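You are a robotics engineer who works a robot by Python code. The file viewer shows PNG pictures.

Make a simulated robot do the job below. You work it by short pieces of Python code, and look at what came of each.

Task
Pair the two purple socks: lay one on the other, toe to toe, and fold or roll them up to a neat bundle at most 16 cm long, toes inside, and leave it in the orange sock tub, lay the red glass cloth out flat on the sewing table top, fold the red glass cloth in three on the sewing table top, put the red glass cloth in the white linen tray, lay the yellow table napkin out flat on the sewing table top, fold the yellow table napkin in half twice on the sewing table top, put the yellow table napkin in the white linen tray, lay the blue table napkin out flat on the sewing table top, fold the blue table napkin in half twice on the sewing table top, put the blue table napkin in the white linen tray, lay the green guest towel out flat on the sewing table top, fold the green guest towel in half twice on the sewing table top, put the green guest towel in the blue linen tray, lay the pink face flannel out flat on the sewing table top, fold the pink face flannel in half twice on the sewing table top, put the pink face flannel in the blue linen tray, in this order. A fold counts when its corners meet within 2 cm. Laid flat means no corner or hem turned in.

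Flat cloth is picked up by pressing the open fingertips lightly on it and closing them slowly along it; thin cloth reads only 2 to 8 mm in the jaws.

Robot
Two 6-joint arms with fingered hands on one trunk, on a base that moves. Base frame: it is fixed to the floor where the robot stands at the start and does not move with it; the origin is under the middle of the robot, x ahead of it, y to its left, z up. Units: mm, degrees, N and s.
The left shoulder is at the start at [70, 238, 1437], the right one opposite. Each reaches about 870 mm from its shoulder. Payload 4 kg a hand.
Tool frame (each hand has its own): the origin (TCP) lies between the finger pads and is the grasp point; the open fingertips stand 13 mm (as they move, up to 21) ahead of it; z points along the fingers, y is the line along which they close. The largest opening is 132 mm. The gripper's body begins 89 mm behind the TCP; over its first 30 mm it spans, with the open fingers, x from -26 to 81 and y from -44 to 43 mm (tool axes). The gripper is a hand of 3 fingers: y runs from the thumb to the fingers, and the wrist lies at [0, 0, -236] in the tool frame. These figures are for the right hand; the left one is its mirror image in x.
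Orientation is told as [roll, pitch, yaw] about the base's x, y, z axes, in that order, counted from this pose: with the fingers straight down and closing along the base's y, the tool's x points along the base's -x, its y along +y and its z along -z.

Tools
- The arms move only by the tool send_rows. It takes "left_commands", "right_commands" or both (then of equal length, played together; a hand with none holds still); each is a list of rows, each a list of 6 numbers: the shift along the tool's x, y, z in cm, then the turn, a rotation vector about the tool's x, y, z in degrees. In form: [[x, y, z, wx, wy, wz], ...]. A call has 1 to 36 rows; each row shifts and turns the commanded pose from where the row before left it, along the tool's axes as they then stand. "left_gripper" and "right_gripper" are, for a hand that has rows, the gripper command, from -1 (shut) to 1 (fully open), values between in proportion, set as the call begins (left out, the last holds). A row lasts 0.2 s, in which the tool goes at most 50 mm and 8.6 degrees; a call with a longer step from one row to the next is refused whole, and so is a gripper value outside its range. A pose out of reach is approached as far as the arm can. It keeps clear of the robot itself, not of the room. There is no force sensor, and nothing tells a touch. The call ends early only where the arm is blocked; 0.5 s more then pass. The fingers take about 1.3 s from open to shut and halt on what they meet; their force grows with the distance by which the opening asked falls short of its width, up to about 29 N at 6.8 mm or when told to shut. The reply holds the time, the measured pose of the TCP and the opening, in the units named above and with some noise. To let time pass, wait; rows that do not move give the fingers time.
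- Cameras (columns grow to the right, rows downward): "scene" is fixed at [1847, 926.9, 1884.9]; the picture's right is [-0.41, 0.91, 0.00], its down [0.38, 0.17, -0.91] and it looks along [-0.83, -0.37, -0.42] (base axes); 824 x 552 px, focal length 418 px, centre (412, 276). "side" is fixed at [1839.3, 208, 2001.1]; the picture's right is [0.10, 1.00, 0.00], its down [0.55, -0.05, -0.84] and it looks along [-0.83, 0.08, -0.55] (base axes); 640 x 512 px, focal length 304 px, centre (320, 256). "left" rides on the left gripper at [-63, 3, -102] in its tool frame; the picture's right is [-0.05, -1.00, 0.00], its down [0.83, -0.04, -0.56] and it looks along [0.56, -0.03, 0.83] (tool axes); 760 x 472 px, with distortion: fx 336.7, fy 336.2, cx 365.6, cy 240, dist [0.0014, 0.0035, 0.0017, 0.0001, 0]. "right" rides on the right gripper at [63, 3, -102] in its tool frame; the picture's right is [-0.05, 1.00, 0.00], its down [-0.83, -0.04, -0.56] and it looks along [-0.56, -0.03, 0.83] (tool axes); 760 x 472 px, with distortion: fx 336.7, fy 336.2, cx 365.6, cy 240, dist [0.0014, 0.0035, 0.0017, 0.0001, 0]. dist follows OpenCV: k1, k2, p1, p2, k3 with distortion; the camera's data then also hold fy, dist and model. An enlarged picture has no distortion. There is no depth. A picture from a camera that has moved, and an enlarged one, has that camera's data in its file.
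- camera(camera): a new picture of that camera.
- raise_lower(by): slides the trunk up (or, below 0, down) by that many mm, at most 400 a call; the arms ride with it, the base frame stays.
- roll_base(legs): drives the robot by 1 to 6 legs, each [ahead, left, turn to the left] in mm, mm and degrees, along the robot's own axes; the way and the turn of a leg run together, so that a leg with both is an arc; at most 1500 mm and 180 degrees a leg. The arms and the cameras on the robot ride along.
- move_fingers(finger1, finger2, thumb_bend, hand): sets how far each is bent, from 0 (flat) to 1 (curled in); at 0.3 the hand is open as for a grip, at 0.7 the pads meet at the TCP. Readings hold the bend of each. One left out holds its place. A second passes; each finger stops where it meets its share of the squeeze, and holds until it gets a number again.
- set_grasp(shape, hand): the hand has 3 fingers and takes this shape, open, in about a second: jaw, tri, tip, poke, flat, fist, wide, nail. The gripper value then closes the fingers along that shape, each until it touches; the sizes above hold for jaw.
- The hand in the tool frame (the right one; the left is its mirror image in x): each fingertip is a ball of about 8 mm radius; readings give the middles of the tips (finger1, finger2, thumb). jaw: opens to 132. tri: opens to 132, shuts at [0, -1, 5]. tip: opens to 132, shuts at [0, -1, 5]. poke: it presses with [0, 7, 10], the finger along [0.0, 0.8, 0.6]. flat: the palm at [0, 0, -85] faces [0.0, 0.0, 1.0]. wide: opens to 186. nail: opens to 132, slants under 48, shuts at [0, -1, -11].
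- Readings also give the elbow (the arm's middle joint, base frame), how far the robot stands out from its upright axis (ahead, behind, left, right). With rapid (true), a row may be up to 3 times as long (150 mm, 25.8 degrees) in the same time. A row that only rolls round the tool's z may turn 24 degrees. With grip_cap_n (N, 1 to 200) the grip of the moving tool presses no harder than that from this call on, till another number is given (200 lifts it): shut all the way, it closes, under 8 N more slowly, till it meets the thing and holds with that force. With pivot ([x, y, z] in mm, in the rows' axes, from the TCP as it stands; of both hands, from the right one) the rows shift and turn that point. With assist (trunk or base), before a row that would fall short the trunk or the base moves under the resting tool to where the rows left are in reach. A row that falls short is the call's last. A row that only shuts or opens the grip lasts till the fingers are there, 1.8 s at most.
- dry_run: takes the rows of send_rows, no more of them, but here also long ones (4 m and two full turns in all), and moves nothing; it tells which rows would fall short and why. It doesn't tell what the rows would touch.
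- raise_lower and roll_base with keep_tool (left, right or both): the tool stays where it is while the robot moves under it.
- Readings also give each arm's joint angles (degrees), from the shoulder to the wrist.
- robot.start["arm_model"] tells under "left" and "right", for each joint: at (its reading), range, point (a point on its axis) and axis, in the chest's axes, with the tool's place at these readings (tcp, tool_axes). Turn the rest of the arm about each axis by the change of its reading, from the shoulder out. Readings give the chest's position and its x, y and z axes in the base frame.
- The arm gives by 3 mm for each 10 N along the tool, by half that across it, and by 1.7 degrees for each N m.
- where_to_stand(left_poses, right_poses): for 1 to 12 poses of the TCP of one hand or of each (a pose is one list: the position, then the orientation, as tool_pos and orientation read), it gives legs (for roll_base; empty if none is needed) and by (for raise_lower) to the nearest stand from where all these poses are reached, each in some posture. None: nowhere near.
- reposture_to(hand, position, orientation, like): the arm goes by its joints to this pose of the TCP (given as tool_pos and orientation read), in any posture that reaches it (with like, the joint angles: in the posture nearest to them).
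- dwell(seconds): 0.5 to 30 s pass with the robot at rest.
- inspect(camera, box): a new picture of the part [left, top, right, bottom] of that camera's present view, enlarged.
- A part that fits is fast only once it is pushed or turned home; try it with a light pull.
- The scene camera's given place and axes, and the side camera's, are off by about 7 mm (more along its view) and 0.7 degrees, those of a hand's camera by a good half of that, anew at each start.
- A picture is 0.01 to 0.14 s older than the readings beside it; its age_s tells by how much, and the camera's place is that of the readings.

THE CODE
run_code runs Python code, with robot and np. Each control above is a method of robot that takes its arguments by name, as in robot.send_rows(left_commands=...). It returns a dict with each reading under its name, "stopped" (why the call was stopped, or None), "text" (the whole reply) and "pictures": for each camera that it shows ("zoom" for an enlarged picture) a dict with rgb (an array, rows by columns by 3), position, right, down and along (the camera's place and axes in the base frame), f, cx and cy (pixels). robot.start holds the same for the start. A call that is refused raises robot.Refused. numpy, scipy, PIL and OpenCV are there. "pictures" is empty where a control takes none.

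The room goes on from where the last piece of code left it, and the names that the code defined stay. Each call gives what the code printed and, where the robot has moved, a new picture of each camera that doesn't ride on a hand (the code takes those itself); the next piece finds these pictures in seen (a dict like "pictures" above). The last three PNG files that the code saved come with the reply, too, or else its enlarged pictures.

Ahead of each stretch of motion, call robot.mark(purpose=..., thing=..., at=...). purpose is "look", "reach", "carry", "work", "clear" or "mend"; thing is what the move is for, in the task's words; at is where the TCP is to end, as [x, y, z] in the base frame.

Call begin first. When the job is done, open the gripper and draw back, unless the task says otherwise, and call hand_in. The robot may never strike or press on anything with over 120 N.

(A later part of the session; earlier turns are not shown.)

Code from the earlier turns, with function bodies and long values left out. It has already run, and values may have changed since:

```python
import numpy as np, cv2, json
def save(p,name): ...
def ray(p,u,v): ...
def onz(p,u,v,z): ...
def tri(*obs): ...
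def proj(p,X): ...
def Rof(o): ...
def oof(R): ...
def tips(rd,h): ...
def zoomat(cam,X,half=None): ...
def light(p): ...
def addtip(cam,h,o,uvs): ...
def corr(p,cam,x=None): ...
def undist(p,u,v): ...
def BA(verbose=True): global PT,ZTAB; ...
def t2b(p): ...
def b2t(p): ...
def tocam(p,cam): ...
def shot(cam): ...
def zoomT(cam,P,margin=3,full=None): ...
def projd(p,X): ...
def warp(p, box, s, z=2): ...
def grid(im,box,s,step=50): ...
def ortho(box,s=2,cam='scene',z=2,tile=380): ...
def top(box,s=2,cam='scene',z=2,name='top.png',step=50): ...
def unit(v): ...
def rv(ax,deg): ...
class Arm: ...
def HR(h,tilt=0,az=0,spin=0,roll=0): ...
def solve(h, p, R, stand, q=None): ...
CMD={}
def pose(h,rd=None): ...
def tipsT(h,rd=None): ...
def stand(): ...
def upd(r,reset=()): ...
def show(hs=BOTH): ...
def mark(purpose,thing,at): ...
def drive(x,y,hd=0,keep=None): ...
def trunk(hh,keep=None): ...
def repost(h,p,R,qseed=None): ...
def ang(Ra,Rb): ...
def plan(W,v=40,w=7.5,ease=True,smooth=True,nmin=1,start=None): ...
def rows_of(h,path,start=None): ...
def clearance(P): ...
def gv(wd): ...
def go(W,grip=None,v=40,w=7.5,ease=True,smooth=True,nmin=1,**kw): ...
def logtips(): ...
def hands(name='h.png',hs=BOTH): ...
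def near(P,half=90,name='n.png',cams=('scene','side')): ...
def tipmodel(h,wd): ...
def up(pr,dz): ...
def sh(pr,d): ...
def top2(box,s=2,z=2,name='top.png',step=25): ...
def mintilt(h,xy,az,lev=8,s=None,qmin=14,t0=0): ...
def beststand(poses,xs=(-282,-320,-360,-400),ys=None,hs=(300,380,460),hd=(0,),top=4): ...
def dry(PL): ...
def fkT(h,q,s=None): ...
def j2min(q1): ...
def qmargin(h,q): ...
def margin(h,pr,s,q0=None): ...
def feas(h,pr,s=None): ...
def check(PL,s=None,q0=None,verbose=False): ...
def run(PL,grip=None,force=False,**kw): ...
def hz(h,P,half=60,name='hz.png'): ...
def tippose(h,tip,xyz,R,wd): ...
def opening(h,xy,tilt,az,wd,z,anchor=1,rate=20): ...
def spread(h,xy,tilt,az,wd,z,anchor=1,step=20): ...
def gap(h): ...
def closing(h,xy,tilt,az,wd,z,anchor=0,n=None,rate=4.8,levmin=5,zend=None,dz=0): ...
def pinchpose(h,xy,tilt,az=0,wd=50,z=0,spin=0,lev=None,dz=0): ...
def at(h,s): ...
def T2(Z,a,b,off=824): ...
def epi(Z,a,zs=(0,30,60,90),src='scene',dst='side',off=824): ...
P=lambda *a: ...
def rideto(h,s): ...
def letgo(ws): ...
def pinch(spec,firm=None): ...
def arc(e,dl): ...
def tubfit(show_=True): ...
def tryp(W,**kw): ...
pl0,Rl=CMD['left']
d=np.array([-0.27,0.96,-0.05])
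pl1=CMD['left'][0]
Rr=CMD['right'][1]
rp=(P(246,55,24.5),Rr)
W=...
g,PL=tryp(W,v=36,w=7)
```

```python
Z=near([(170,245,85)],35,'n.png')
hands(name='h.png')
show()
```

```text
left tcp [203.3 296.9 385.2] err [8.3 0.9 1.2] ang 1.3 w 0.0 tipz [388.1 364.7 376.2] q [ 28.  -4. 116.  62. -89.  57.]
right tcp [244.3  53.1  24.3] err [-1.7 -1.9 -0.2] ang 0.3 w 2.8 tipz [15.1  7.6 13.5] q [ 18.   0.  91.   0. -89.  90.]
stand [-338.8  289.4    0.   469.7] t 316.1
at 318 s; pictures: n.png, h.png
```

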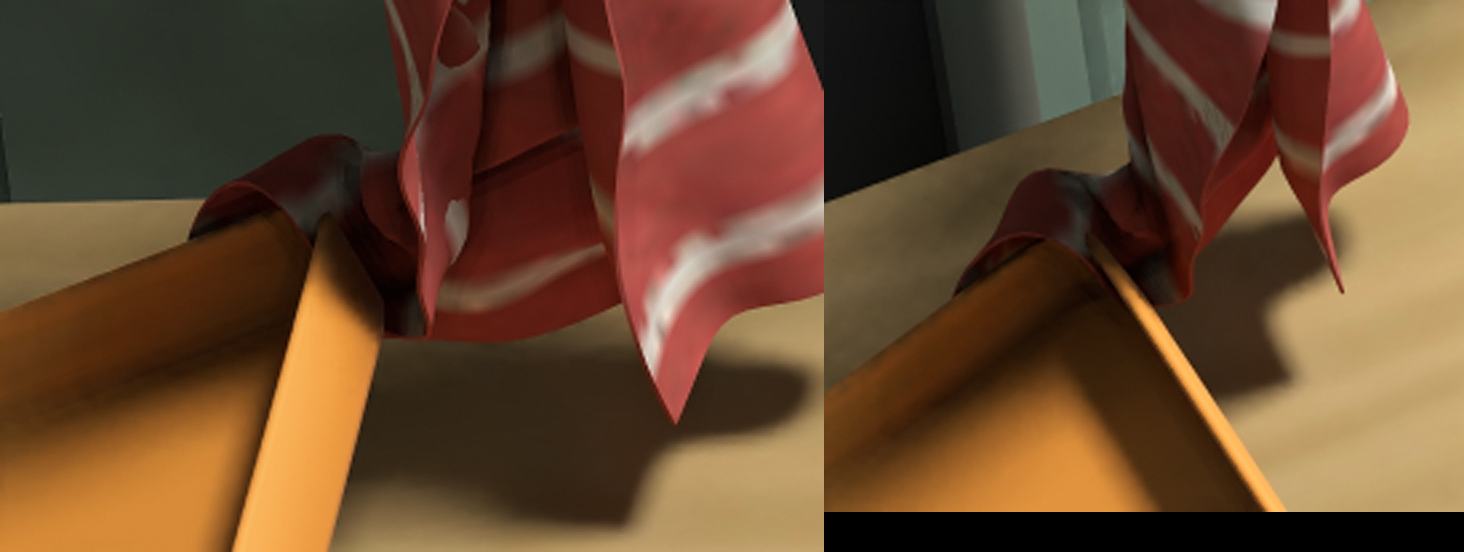

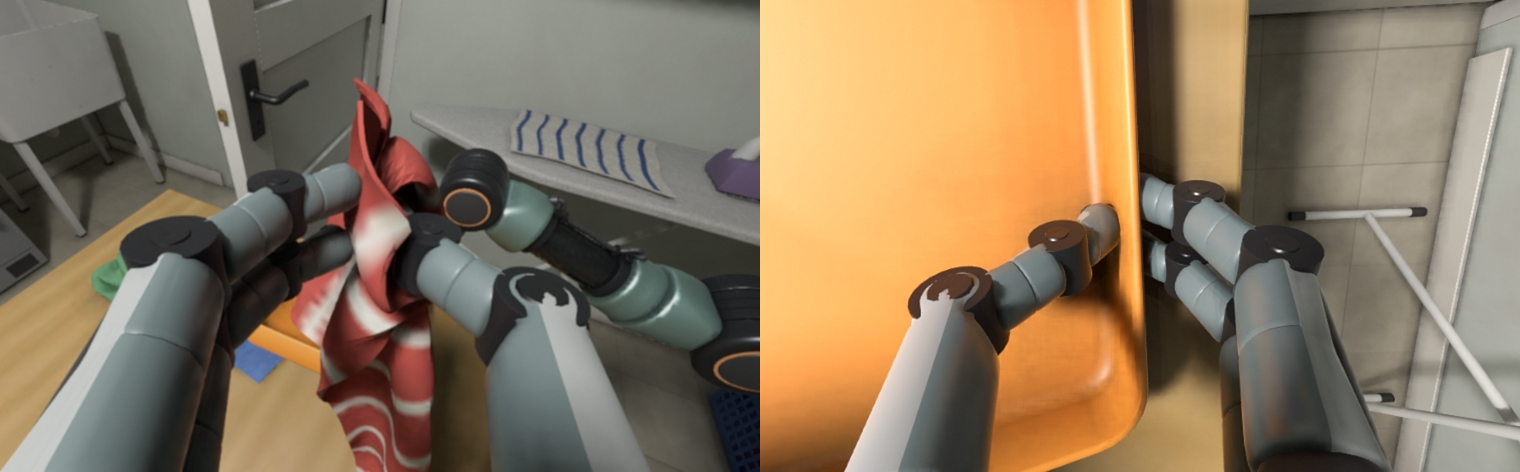

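```python
rp=(P(246,55,28),HR('right',20,0,0,17))
pl1,Rl=CMD['left']
W={'right':[rp],'left':[(P(195,280,384),HR('left',80,70))]}
g,PL=tryp(W,v=10,w=4);print(g,len(PL['left']))
if g:
    mark('mend','orange sock tub',rp[0])
    run(PL);show();print(gap('right'),gap('left'))
    Z=near([(175,245,20)],60,'n.png')
    Z2=near([(180,250,150)],230,'n2.png')
```

```text
right rows 6 ikerr 0.0 clear 148 maxdq 5 min|q5| 86 margins [ 84.  -1.  54. 137.  27.  83.] q [ 18. -11.  88. -27. -86.  86.]
every row is in reach
left fingertips at the last pose, as now bent (base frame): [[710.0, 74.0, 1245.0], [707.0, 79.0, 1221.0], [696.0, 62.0, 1233.0]]
right fingertips at the last pose, as now bent (base frame): [[855.0, -116.0, 879.0], [835.0, -127.0, 871.0]
False 6
at 318 s; pictures: scene, side
```

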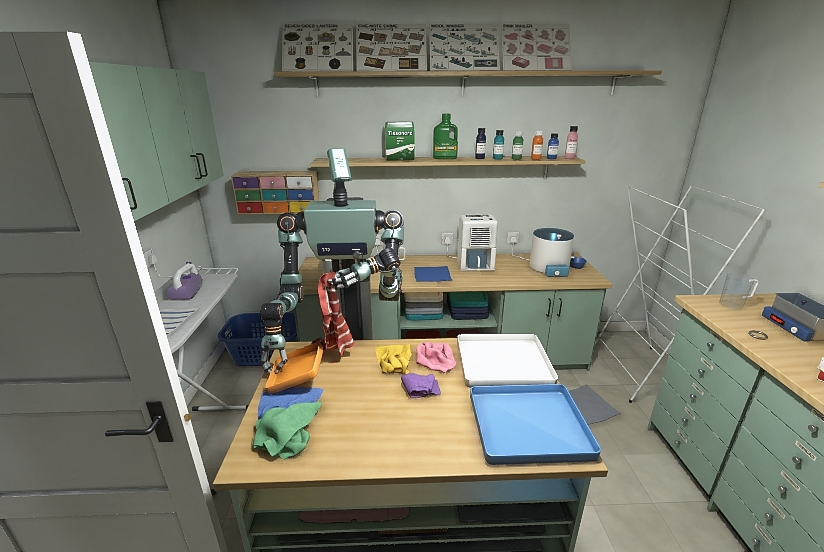

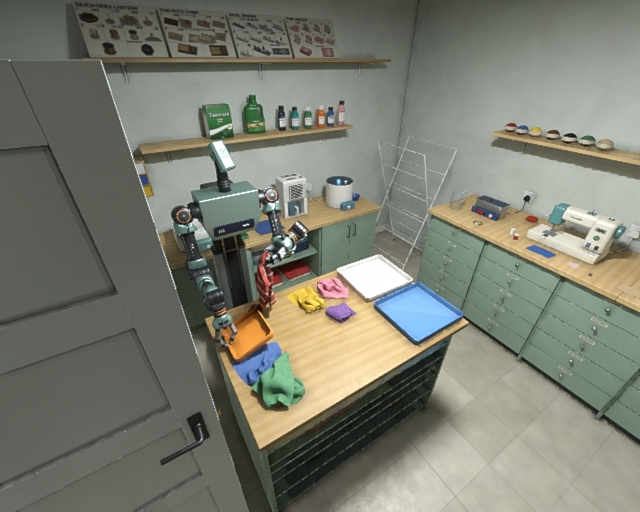

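```python
rp=(P(246,43,28),HR('right',20,0,0,16))
W={'right':[rp],'left':[(P(190,272,384),HR('left',82,70))]}
g,PL=tryp(W,v=10,w=4);print(g,len(PL['left']))
if g:
    mark('mend','orange sock tub',rp[0])
    run(PL);show();print(gap('right'),gap('left'))
    Z=near([(175,235,20)],60,'n.png')
    Z2=near([(180,250,150)],230,'n2.png')
```

```text
True 6
left tcp [198.8 272.8 386.1] err [8.8 0.8 2.1] ang 1.2 w 0.0 tipz [389.5 365.7 377.5] q [ 26.  -9. 115.  61. -88.  52.]
right tcp [246.3  40.   28.1] err [ 0.3 -3.   0.1] ang 0.6 w 2.0 tipz [21.8 14.1 17.6] q [ 18.  -8.  90. -22. -87.  86.]
stand [-338.9  289.5    0.   469.6] t 320.1
[16.1 14. ] [16.6 17. ]
at 321 s; pictures: scene, side, n.png, n2.png
```

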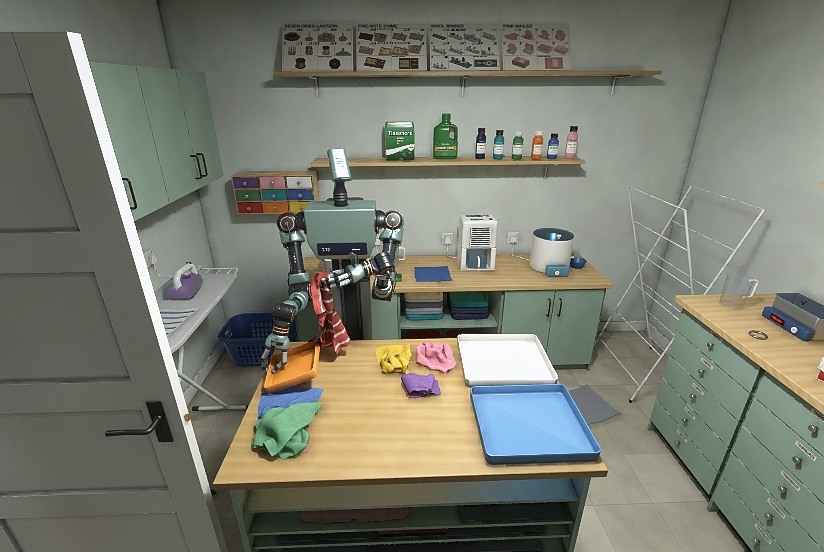

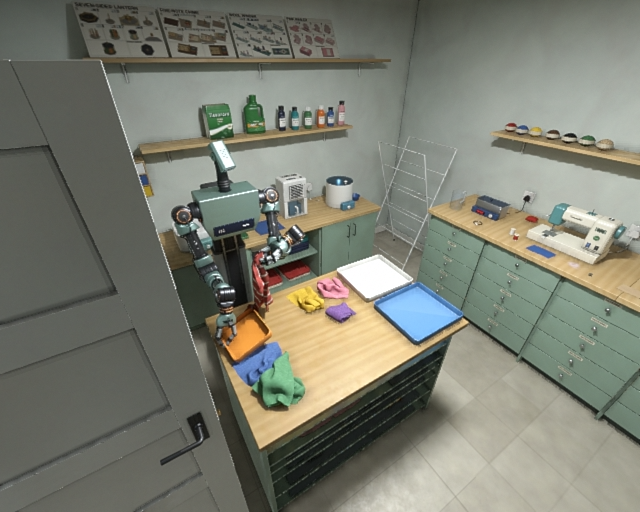

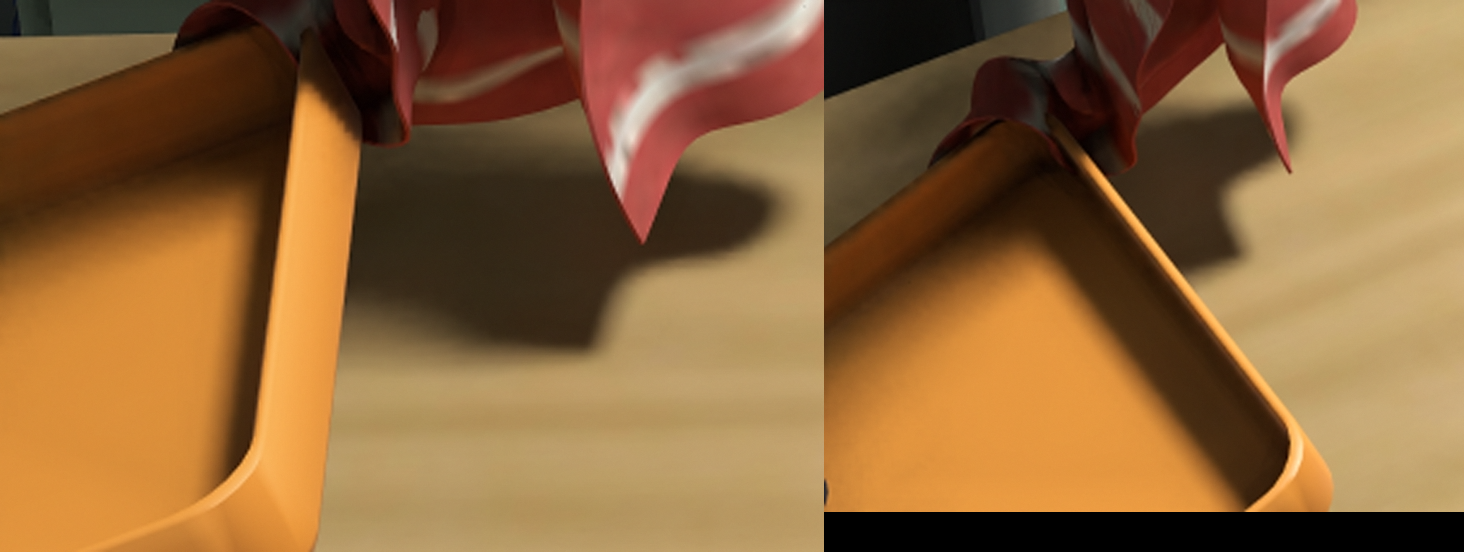

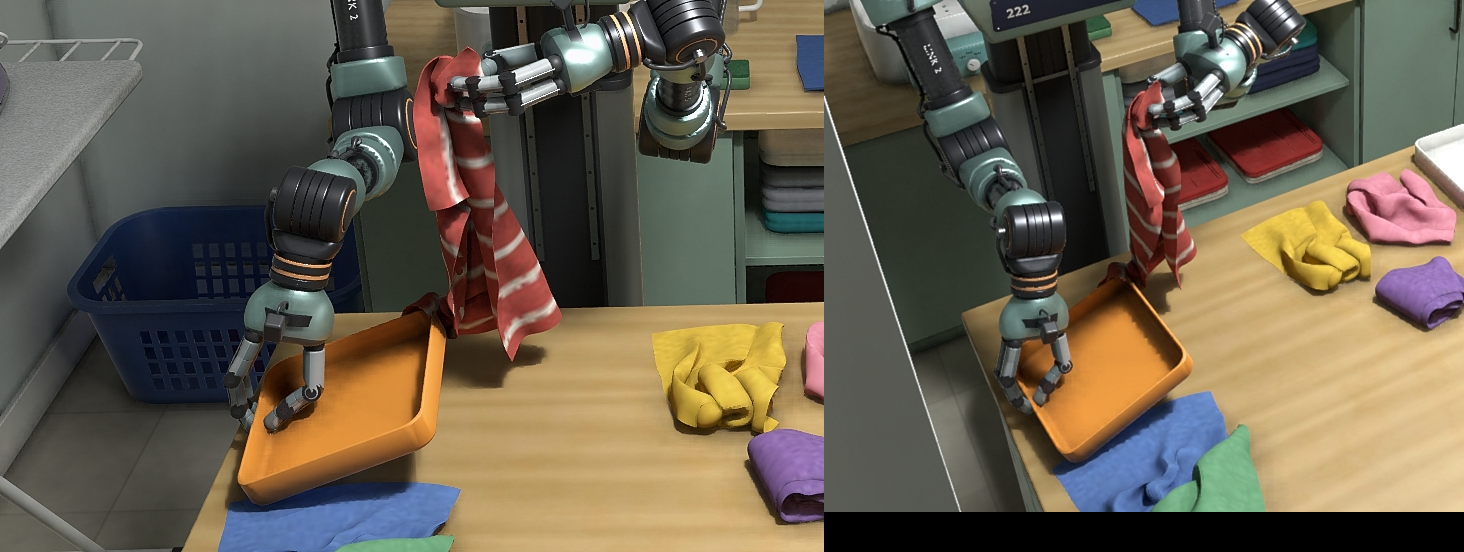

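```python
print('caught corner',T2(Z,(305,35),(1052,122)))
print('far-left',T2(Z2,(428,418),(1190,360)))
print('far-right',T2(Z2,(245,484),(1062,448)))
print('hem low',T2(Z,(408,140),(1135,168)))
print('R2 tip',T2(Z,(643,243),(1290,173)))
Z3=near([(246,45,20)],55,'n.png')
hands(('right',),name='h.png')
```

```text
caught corner (array([171.8, 210.2, 108.1]), [0.4, 0.4])
far-left (array([343.4, 230.9,  91.8]), [4.4, 4.4])
far-right (array([341.8,  45. ,  23.5]), [2.3, 2.3])
hem low (array([177.5, 234.8,  79.1]), [0.5, 0.5])
R2 tip (array([171.9, 292.1,  42.3]), [0.2, 0.2])
Traceback (most recent call last):
  File "code140", line 7, in <module>
    hands(('right',),name='h.png')
    ~~~~~^^^^^^^^^^^^^^^^^^^^^^^^^
TypeError: hands() got multiple values for argument 'name'
at 322 s; pictures: n.png
```

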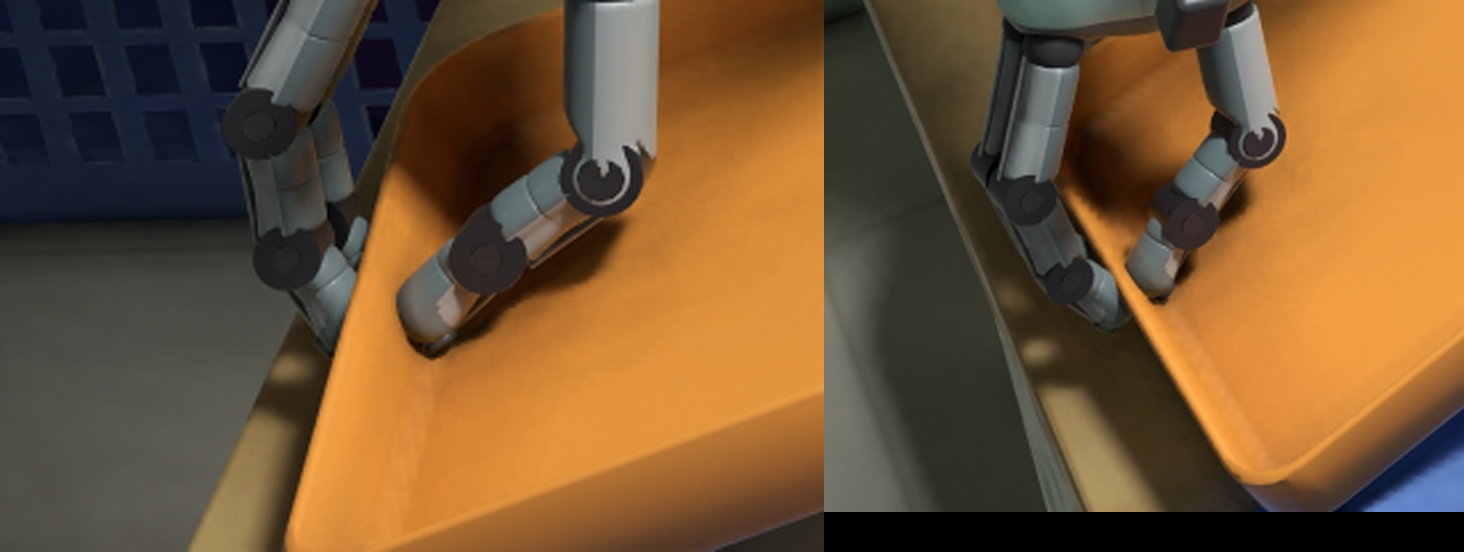

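```python
rp=(P(246,52,35),HR('right',20,0,0,10))
W={'right':[rp]}
g,PL=tryp(W,v=4,w=3);print(g,len(PL['right']))
if g:
    mark('mend','orange sock tub',rp[0])
    run(PL);show();print(gap('right'),gap('left'))
    Z=near([(175,235,20)],60,'n.png')
    Z2=near([(180,250,150)],230,'n2.png')
```

```text
True 4
left tcp [198.5 272.7 385.8] err [8.5 0.7 1.8] ang 1.3 w 0.0 tipz [389.2 365.4 377.2] q [ 26. -10. 115.  61. -88.  52.]
right tcp [247.3  49.4  33.9] err [ 1.3 -2.6 -1.1] ang 0.4 w 1.3 tipz [25.5 17.9 22.1] q [ 19.  -6.  91. -15. -90.  87.]
stand [-338.5  289.6    0.   469.6] t 322.8
[17.3 15.3] [16.6 17. ]
at 323 s; pictures: scene, side, n.png, n2.png
```

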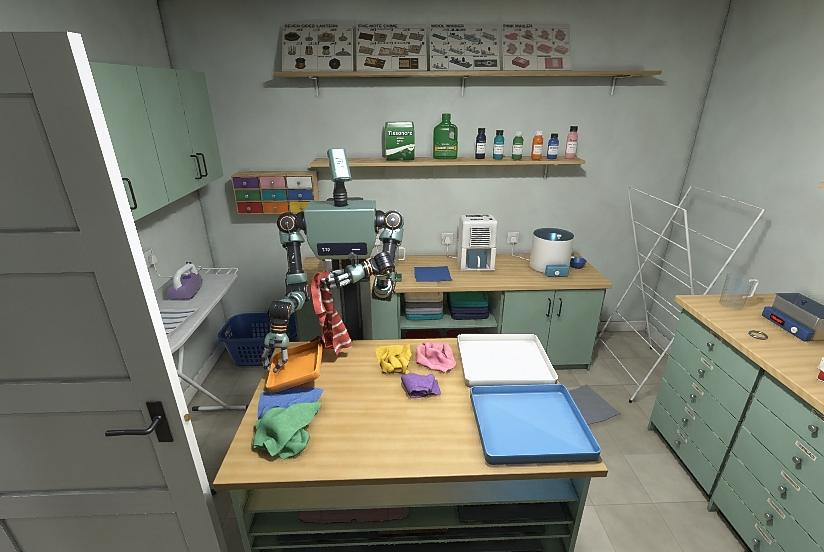

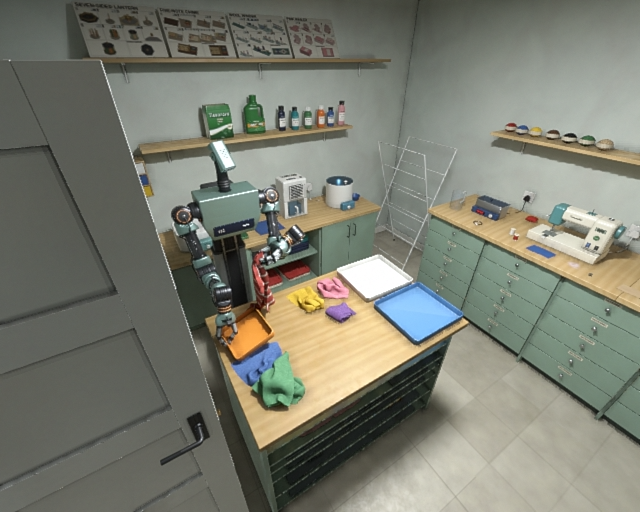

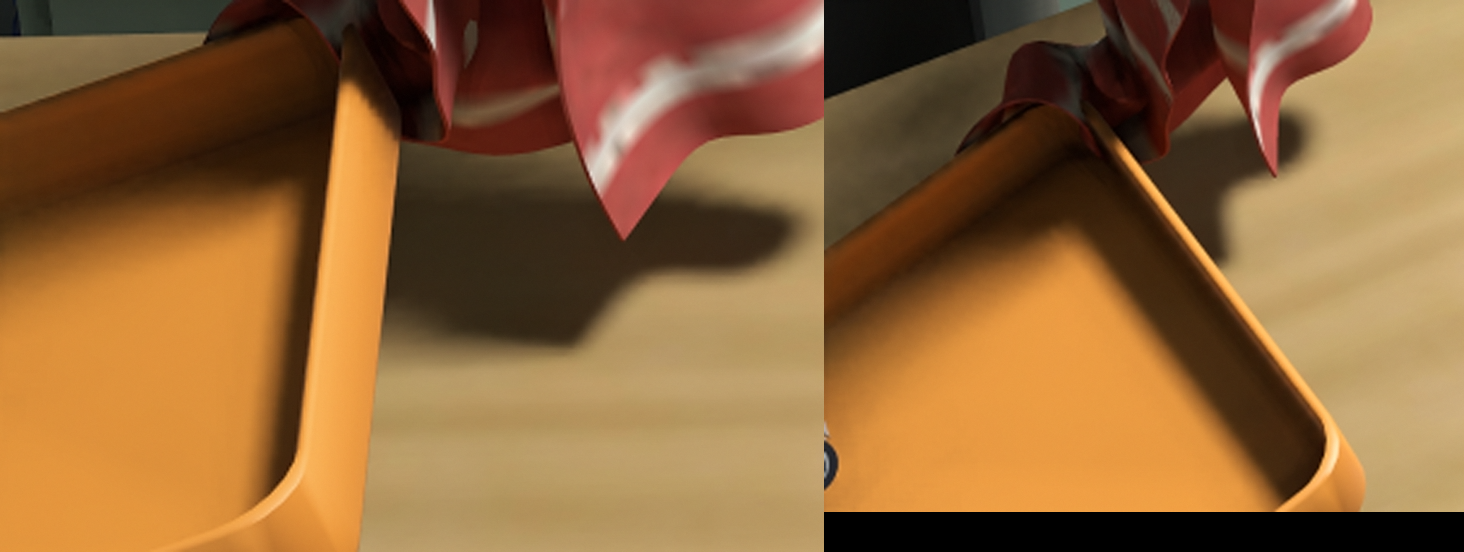

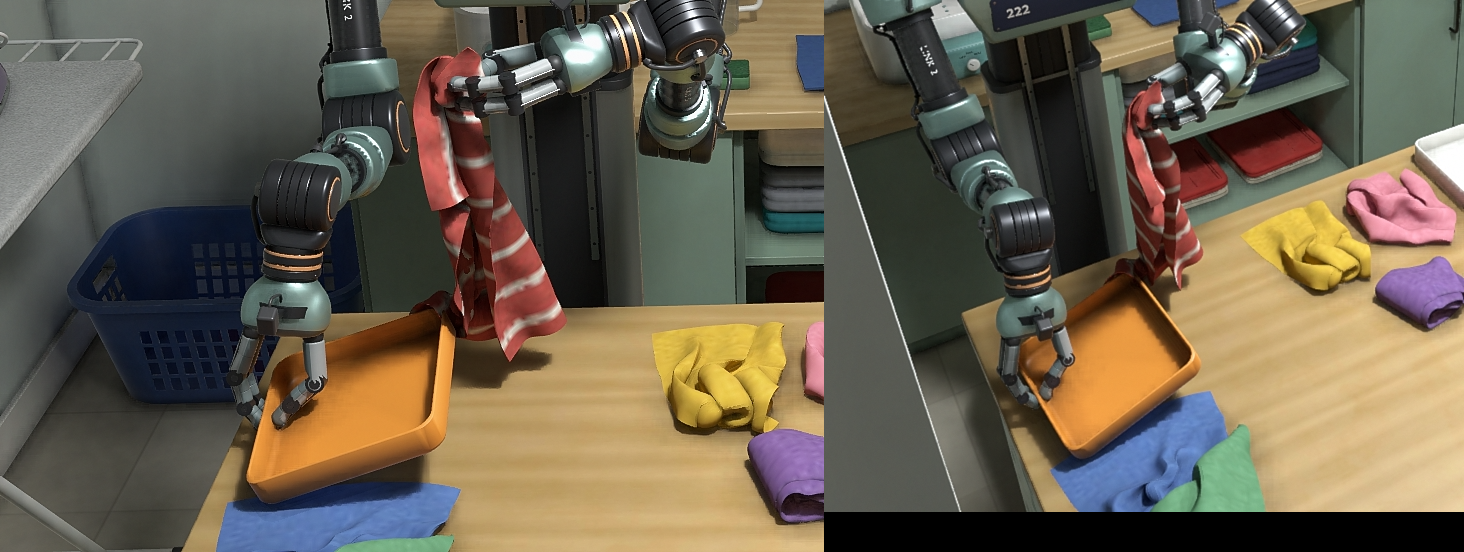

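```python
go({'right':[(P(246,52,31),HR('right',20,0,0,6))]},v=5,w=4)
letgo({'right':26})
Rp=HR('right',26,56,0,-4)
pp=tippose('right',1,(208,180,3.0),Rp,10)
print(pp[0],feas('right',pp),feas('right',up(pp,80)))
pr0=CMD['right']
W={'right':[(pr0[0]+[0,-3,40],pr0[1]),(P(232,105,108),HR('right',23,28,0,0)),up(pp,78)]}
g,PL=tryp(W,v=[25,40,40]);print(g)
if g:
    mark('mend','orange sock tub',pp[0])
    run(PL);show()
    Z2=near([(200,180,100)],180,'n2.png')
    hands(hs=('right',),name='h.png')
```

```text
opened {'right': 27.5}
[202.6 194.   21.7] (0.0, 2, 146, [16, -8, 90, 16, -94, 39]) (0.0, 1, 168, [21, -9, 99, 15, -106, 43])
True
left tcp [198.3 272.8 386. ] err [8.3 0.8 2. ] ang 1.2 w 0.0 tipz [389.4 365.1 378. ] q [ 26. -10. 115.  61. -88.  52.]
right tcp [200.9 193.3 100. ] err [-1.7 -0.7  0.3] ang 0.2 w 25.8 tipz [91.4 80.7 90.1] q [  20.   -9.  100.   15. -106.   43.]
stand [-338.9  289.8    0.   469.6] t 329.1
at 330 s; pictures: scene, side, n2.png, h.png
```

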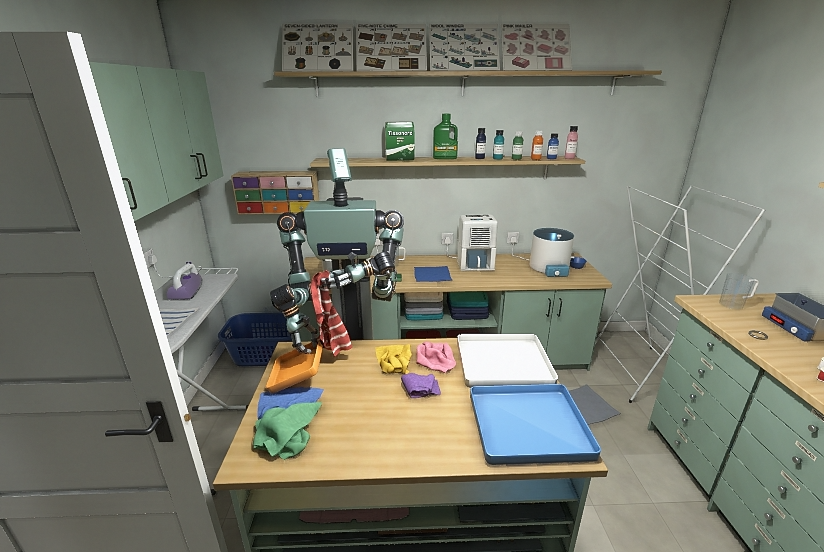

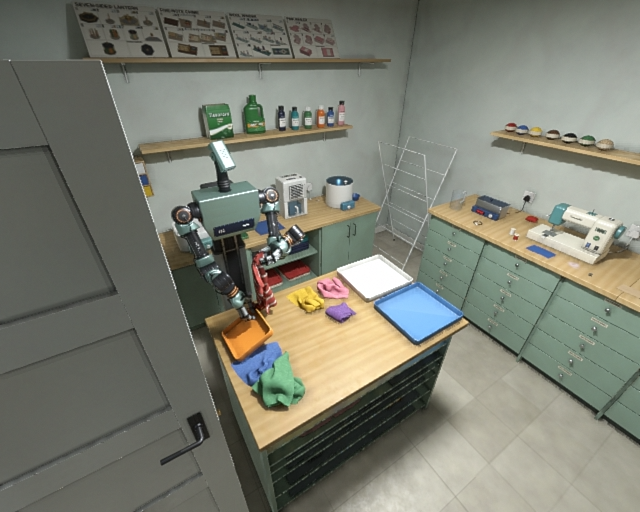

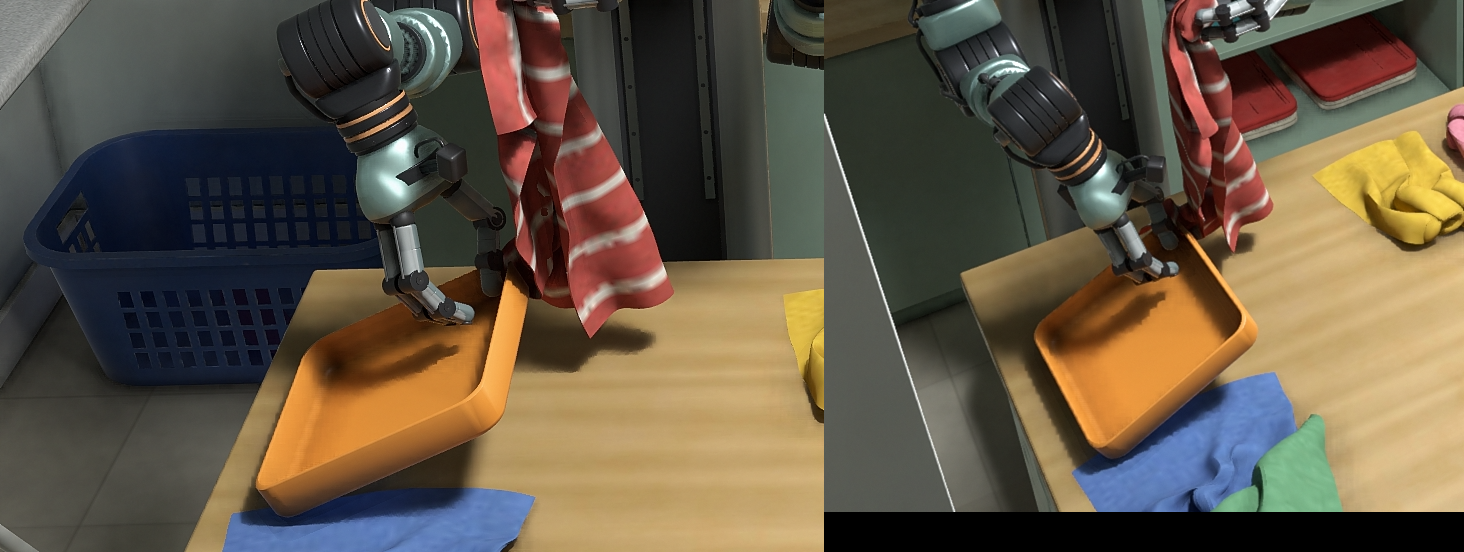

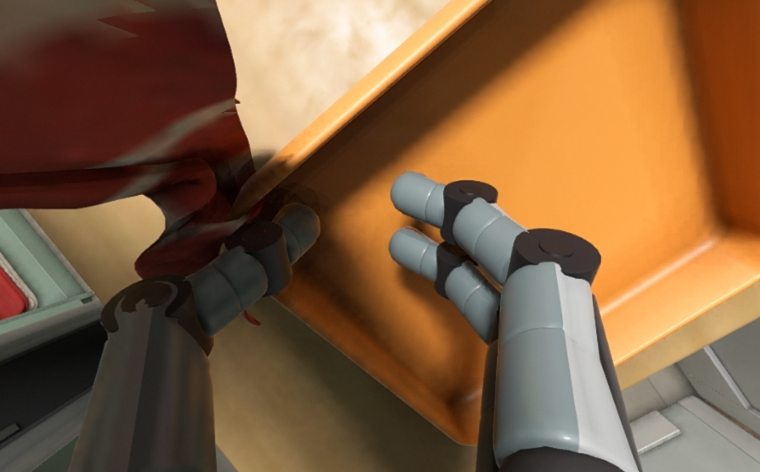

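```python
pp=tippose('right',1,(240,178,4.0),Rp,10)
W={'right':[(pp[0]+[-6,-4,62],Rp),(pp[0]+[0,-2,32],Rp)]}
g,PL=tryp(W,v=[18,10]);print(g)
if g:
    mark('mend','orange sock tub',pp[0])
    run(PL,grip={'right':10});show();print(gap('left'))
    Z=near([(175,235,50)],60,'n.png')
    Z2=near([(200,200,150)],230,'n2.png')
    hands(hs=('right',),name='h.png')
```

```text
True
left tcp [197.7 272.7 383.9] err [ 7.7  0.7 -0.1] ang 1.2 w 0.0 tipz [387.3 363.1 376.1] q [ 26. -10. 115.  61. -88.  52.]
right tcp [235.5 188.9  55.2] err [ 0.9 -1.1  0.5] ang 0.3 w 9.8 tipz [46.4 37.  44.9] q [ 23.  -7.  87.  17. -97.  41.]
stand [-339.1  289.8    0.   469.7] t 331.5
[16.7 18.3]
at 333 s; pictures: scene, side, n.png, n2.png, h.png
```

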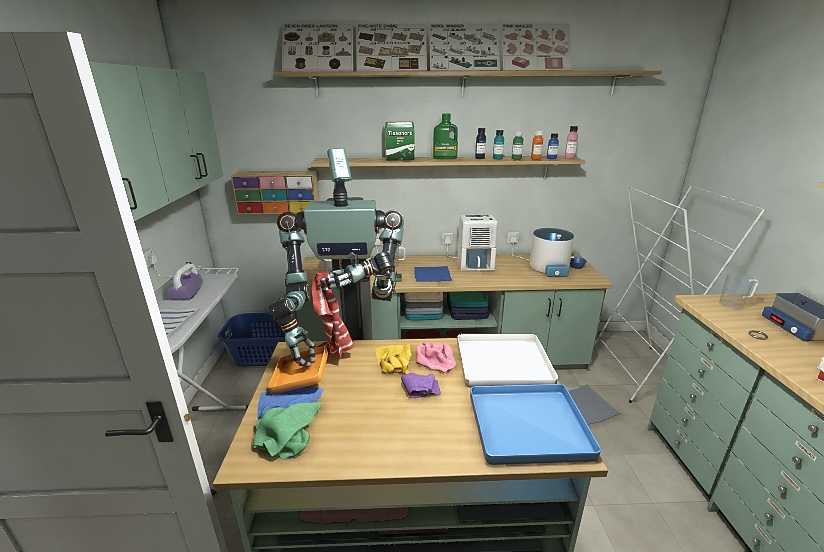

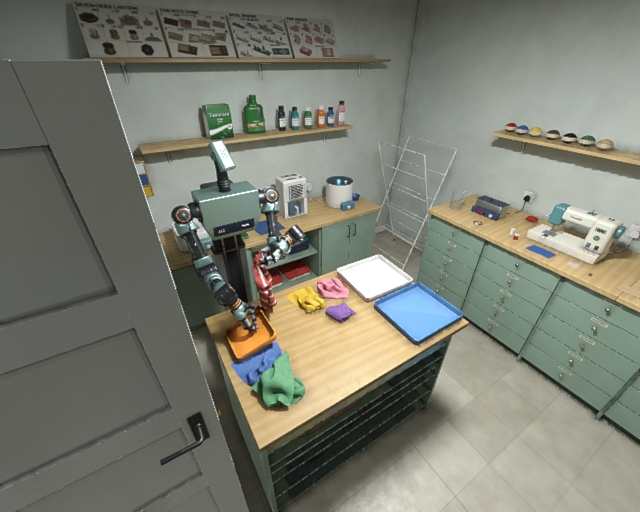

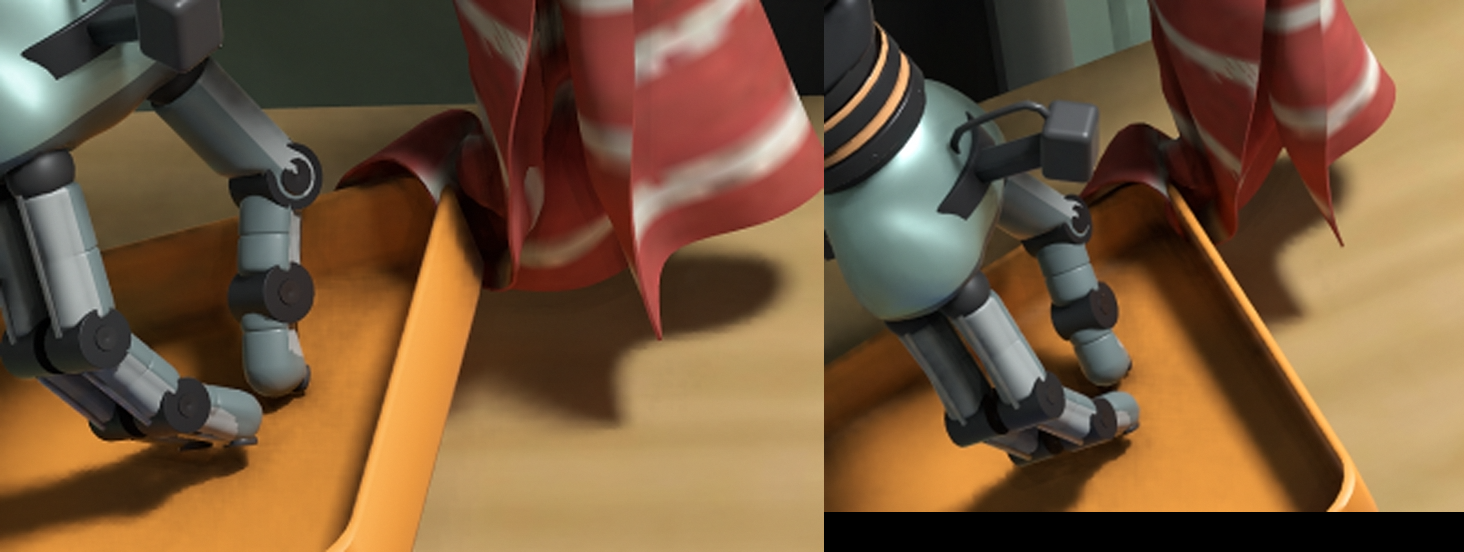

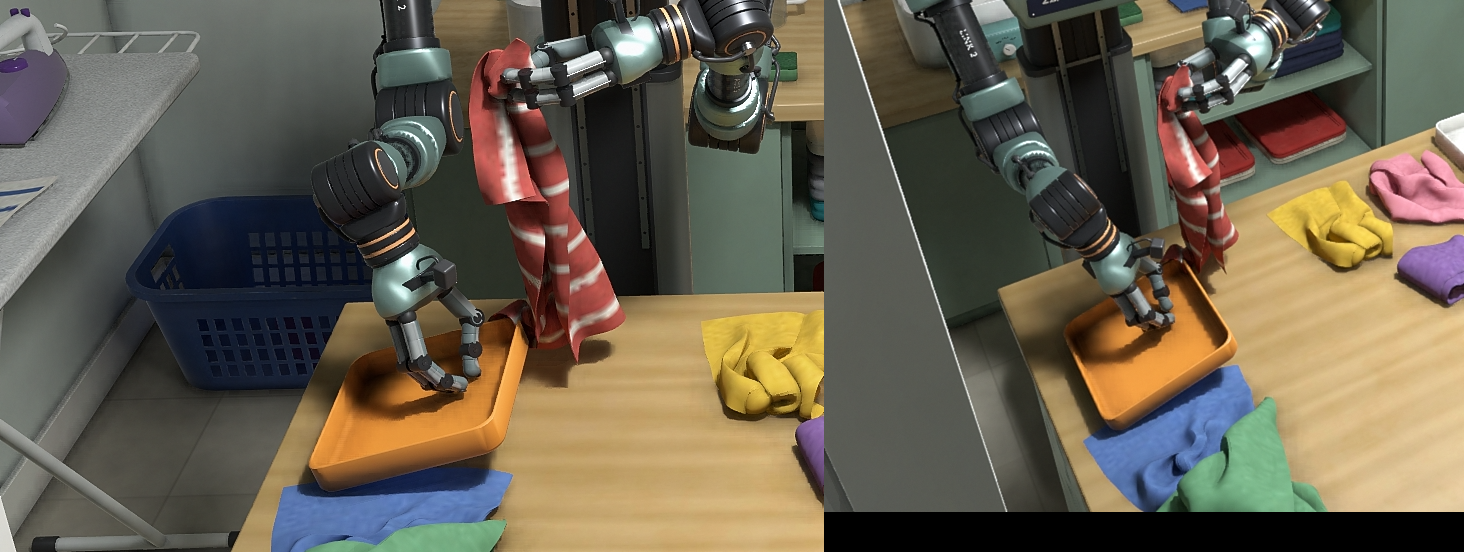

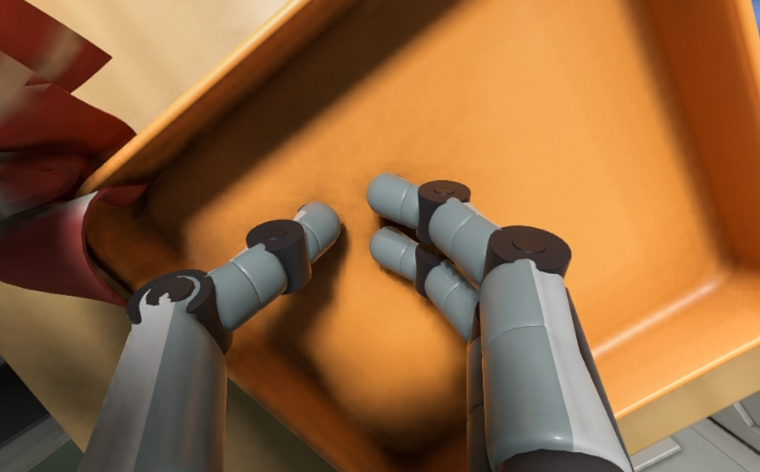

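```python
go({'right':[pp]},v=10);show();print(gap('left'))
Z=near([(175,245,30)],60,'n0.png')
pl1,Rl=CMD['left']
go({'left':[(pl1+[-8,-4,30],Rl)]},v=8);show();print(gap('left'))
Z=near([(175,245,40)],60,'n.png')
hands(hs=('right',),name='h.png')
```

```text
left tcp [196.1 273.5 382.2] err [ 6.1  1.5 -1.8] ang 1.1 w 0.0 tipz [385.6 361.4 374.3] q [ 26.  -9. 115.  61. -88.  52.]
right tcp [237.5 190.5  35.6] err [ 2.9 -1.5 12.9] ang 1.0 w 9.9 tipz [27.1 20.3 24.5] q [ 22.  -6.  84.  17. -93.  40.]
stand [-342.1  289.7    0.   468.9] t 335.1
[16.7 18.3]
left tcp [189.8 270.4 414.6] err [7.8 2.4 0.6] ang 1.3 w 0.0 tipz [418.  393.8 406.8] q [ 29. -11. 117.  60. -90.  57.]
right tcp [238.1 190.8  32. ] err [ 3.5 -1.1  9.3] ang 1.0 w 9.4 tipz [23.5 14.  20.9] q [ 22.  -7.  84.  17. -92.  39.]
stand [-340.2  289.8    0.   469.9] t 337.9
[16.7 18.3]
at 339 s; pictures: scene, side, n0.png, n.png, h.png
```

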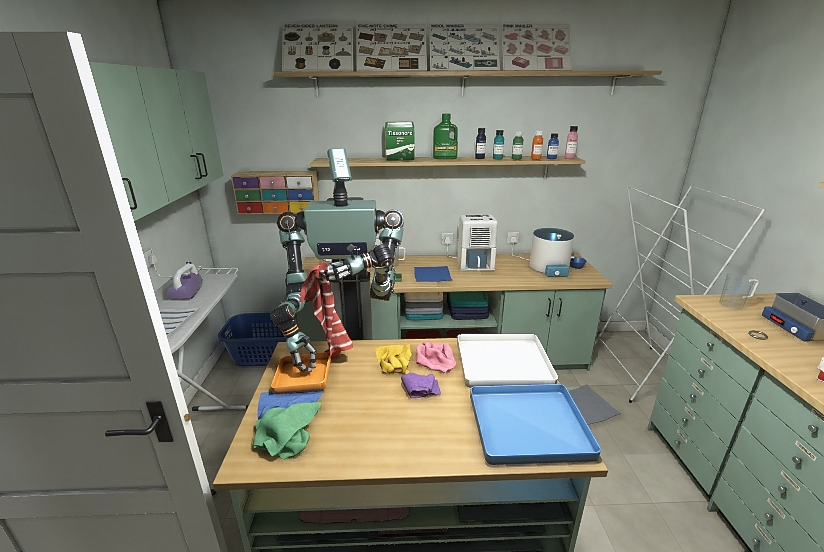

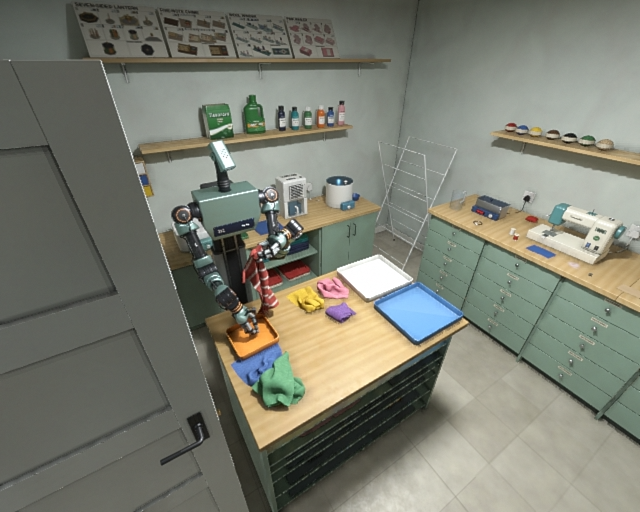

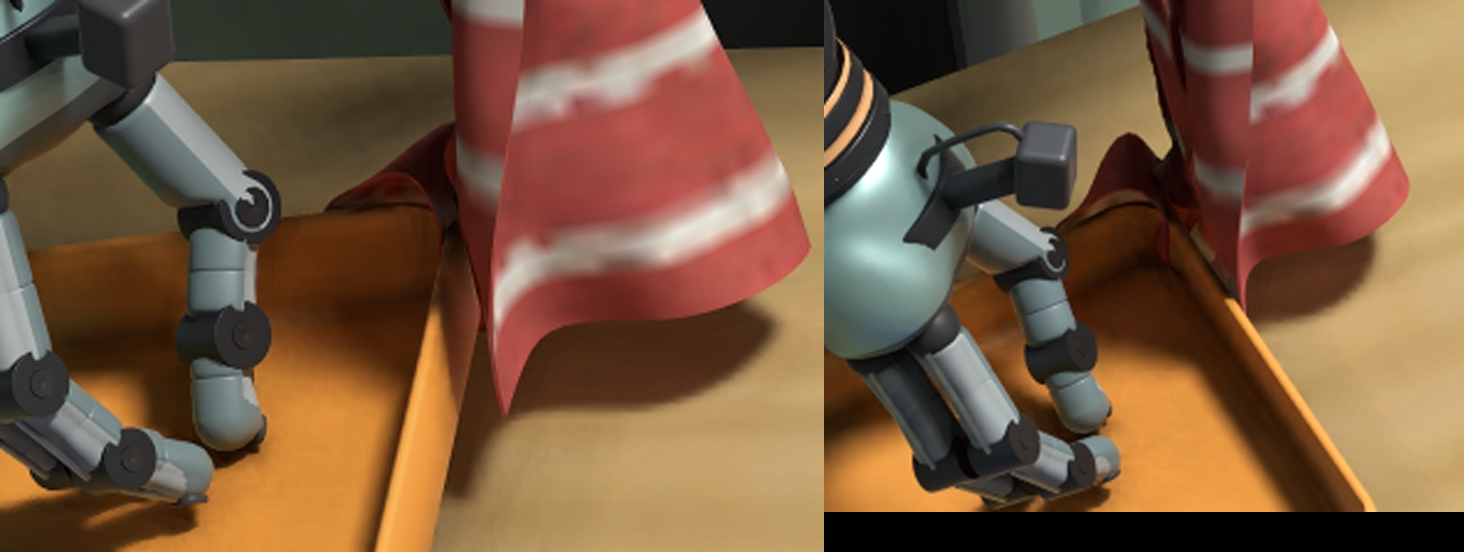

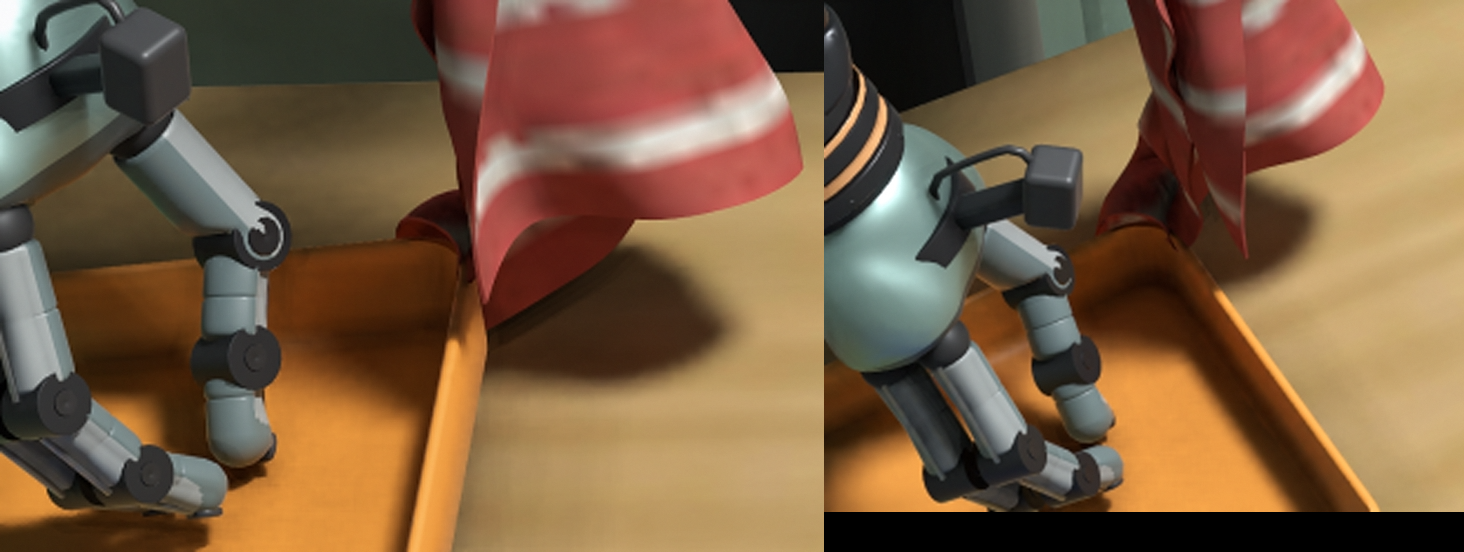

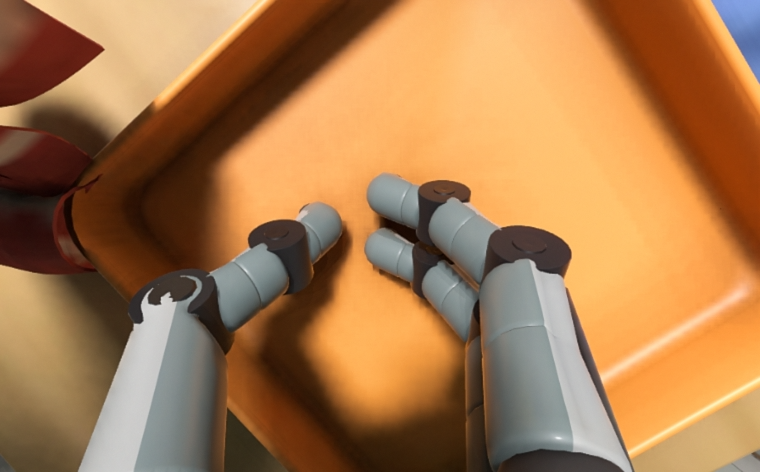

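```python
pl1,Rl=CMD['left']
go({'left':[(pl1+[-3,-2,25],Rl)]},v=7);show();print(gap('left'))
Z=near([(175,245,40)],60,'n.png')
Z2=near([(200,200,150)],230,'n2.png')
hands(hs=('right',),name='h.png')
```

```text
left tcp [185.3 266.6 438.7] err [ 6.3  0.6 -0.3] ang 1.3 w 0.0 tipz [442.1 417.9 430.9] q [ 32. -12. 118.  58. -92.  60.]
right tcp [236.9 190.5  35.2] err [ 2.3 -1.4 12.5] ang 1.1 w 9.7 tipz [26.7 16.5 24.1] q [ 22.  -7.  84.  17. -92.  40.]
stand [-342.4  289.7    0.   468.6] t 341.7
[16.7 18.3]
at 344 s; pictures: scene, side, n.png, n2.png, h.png
```

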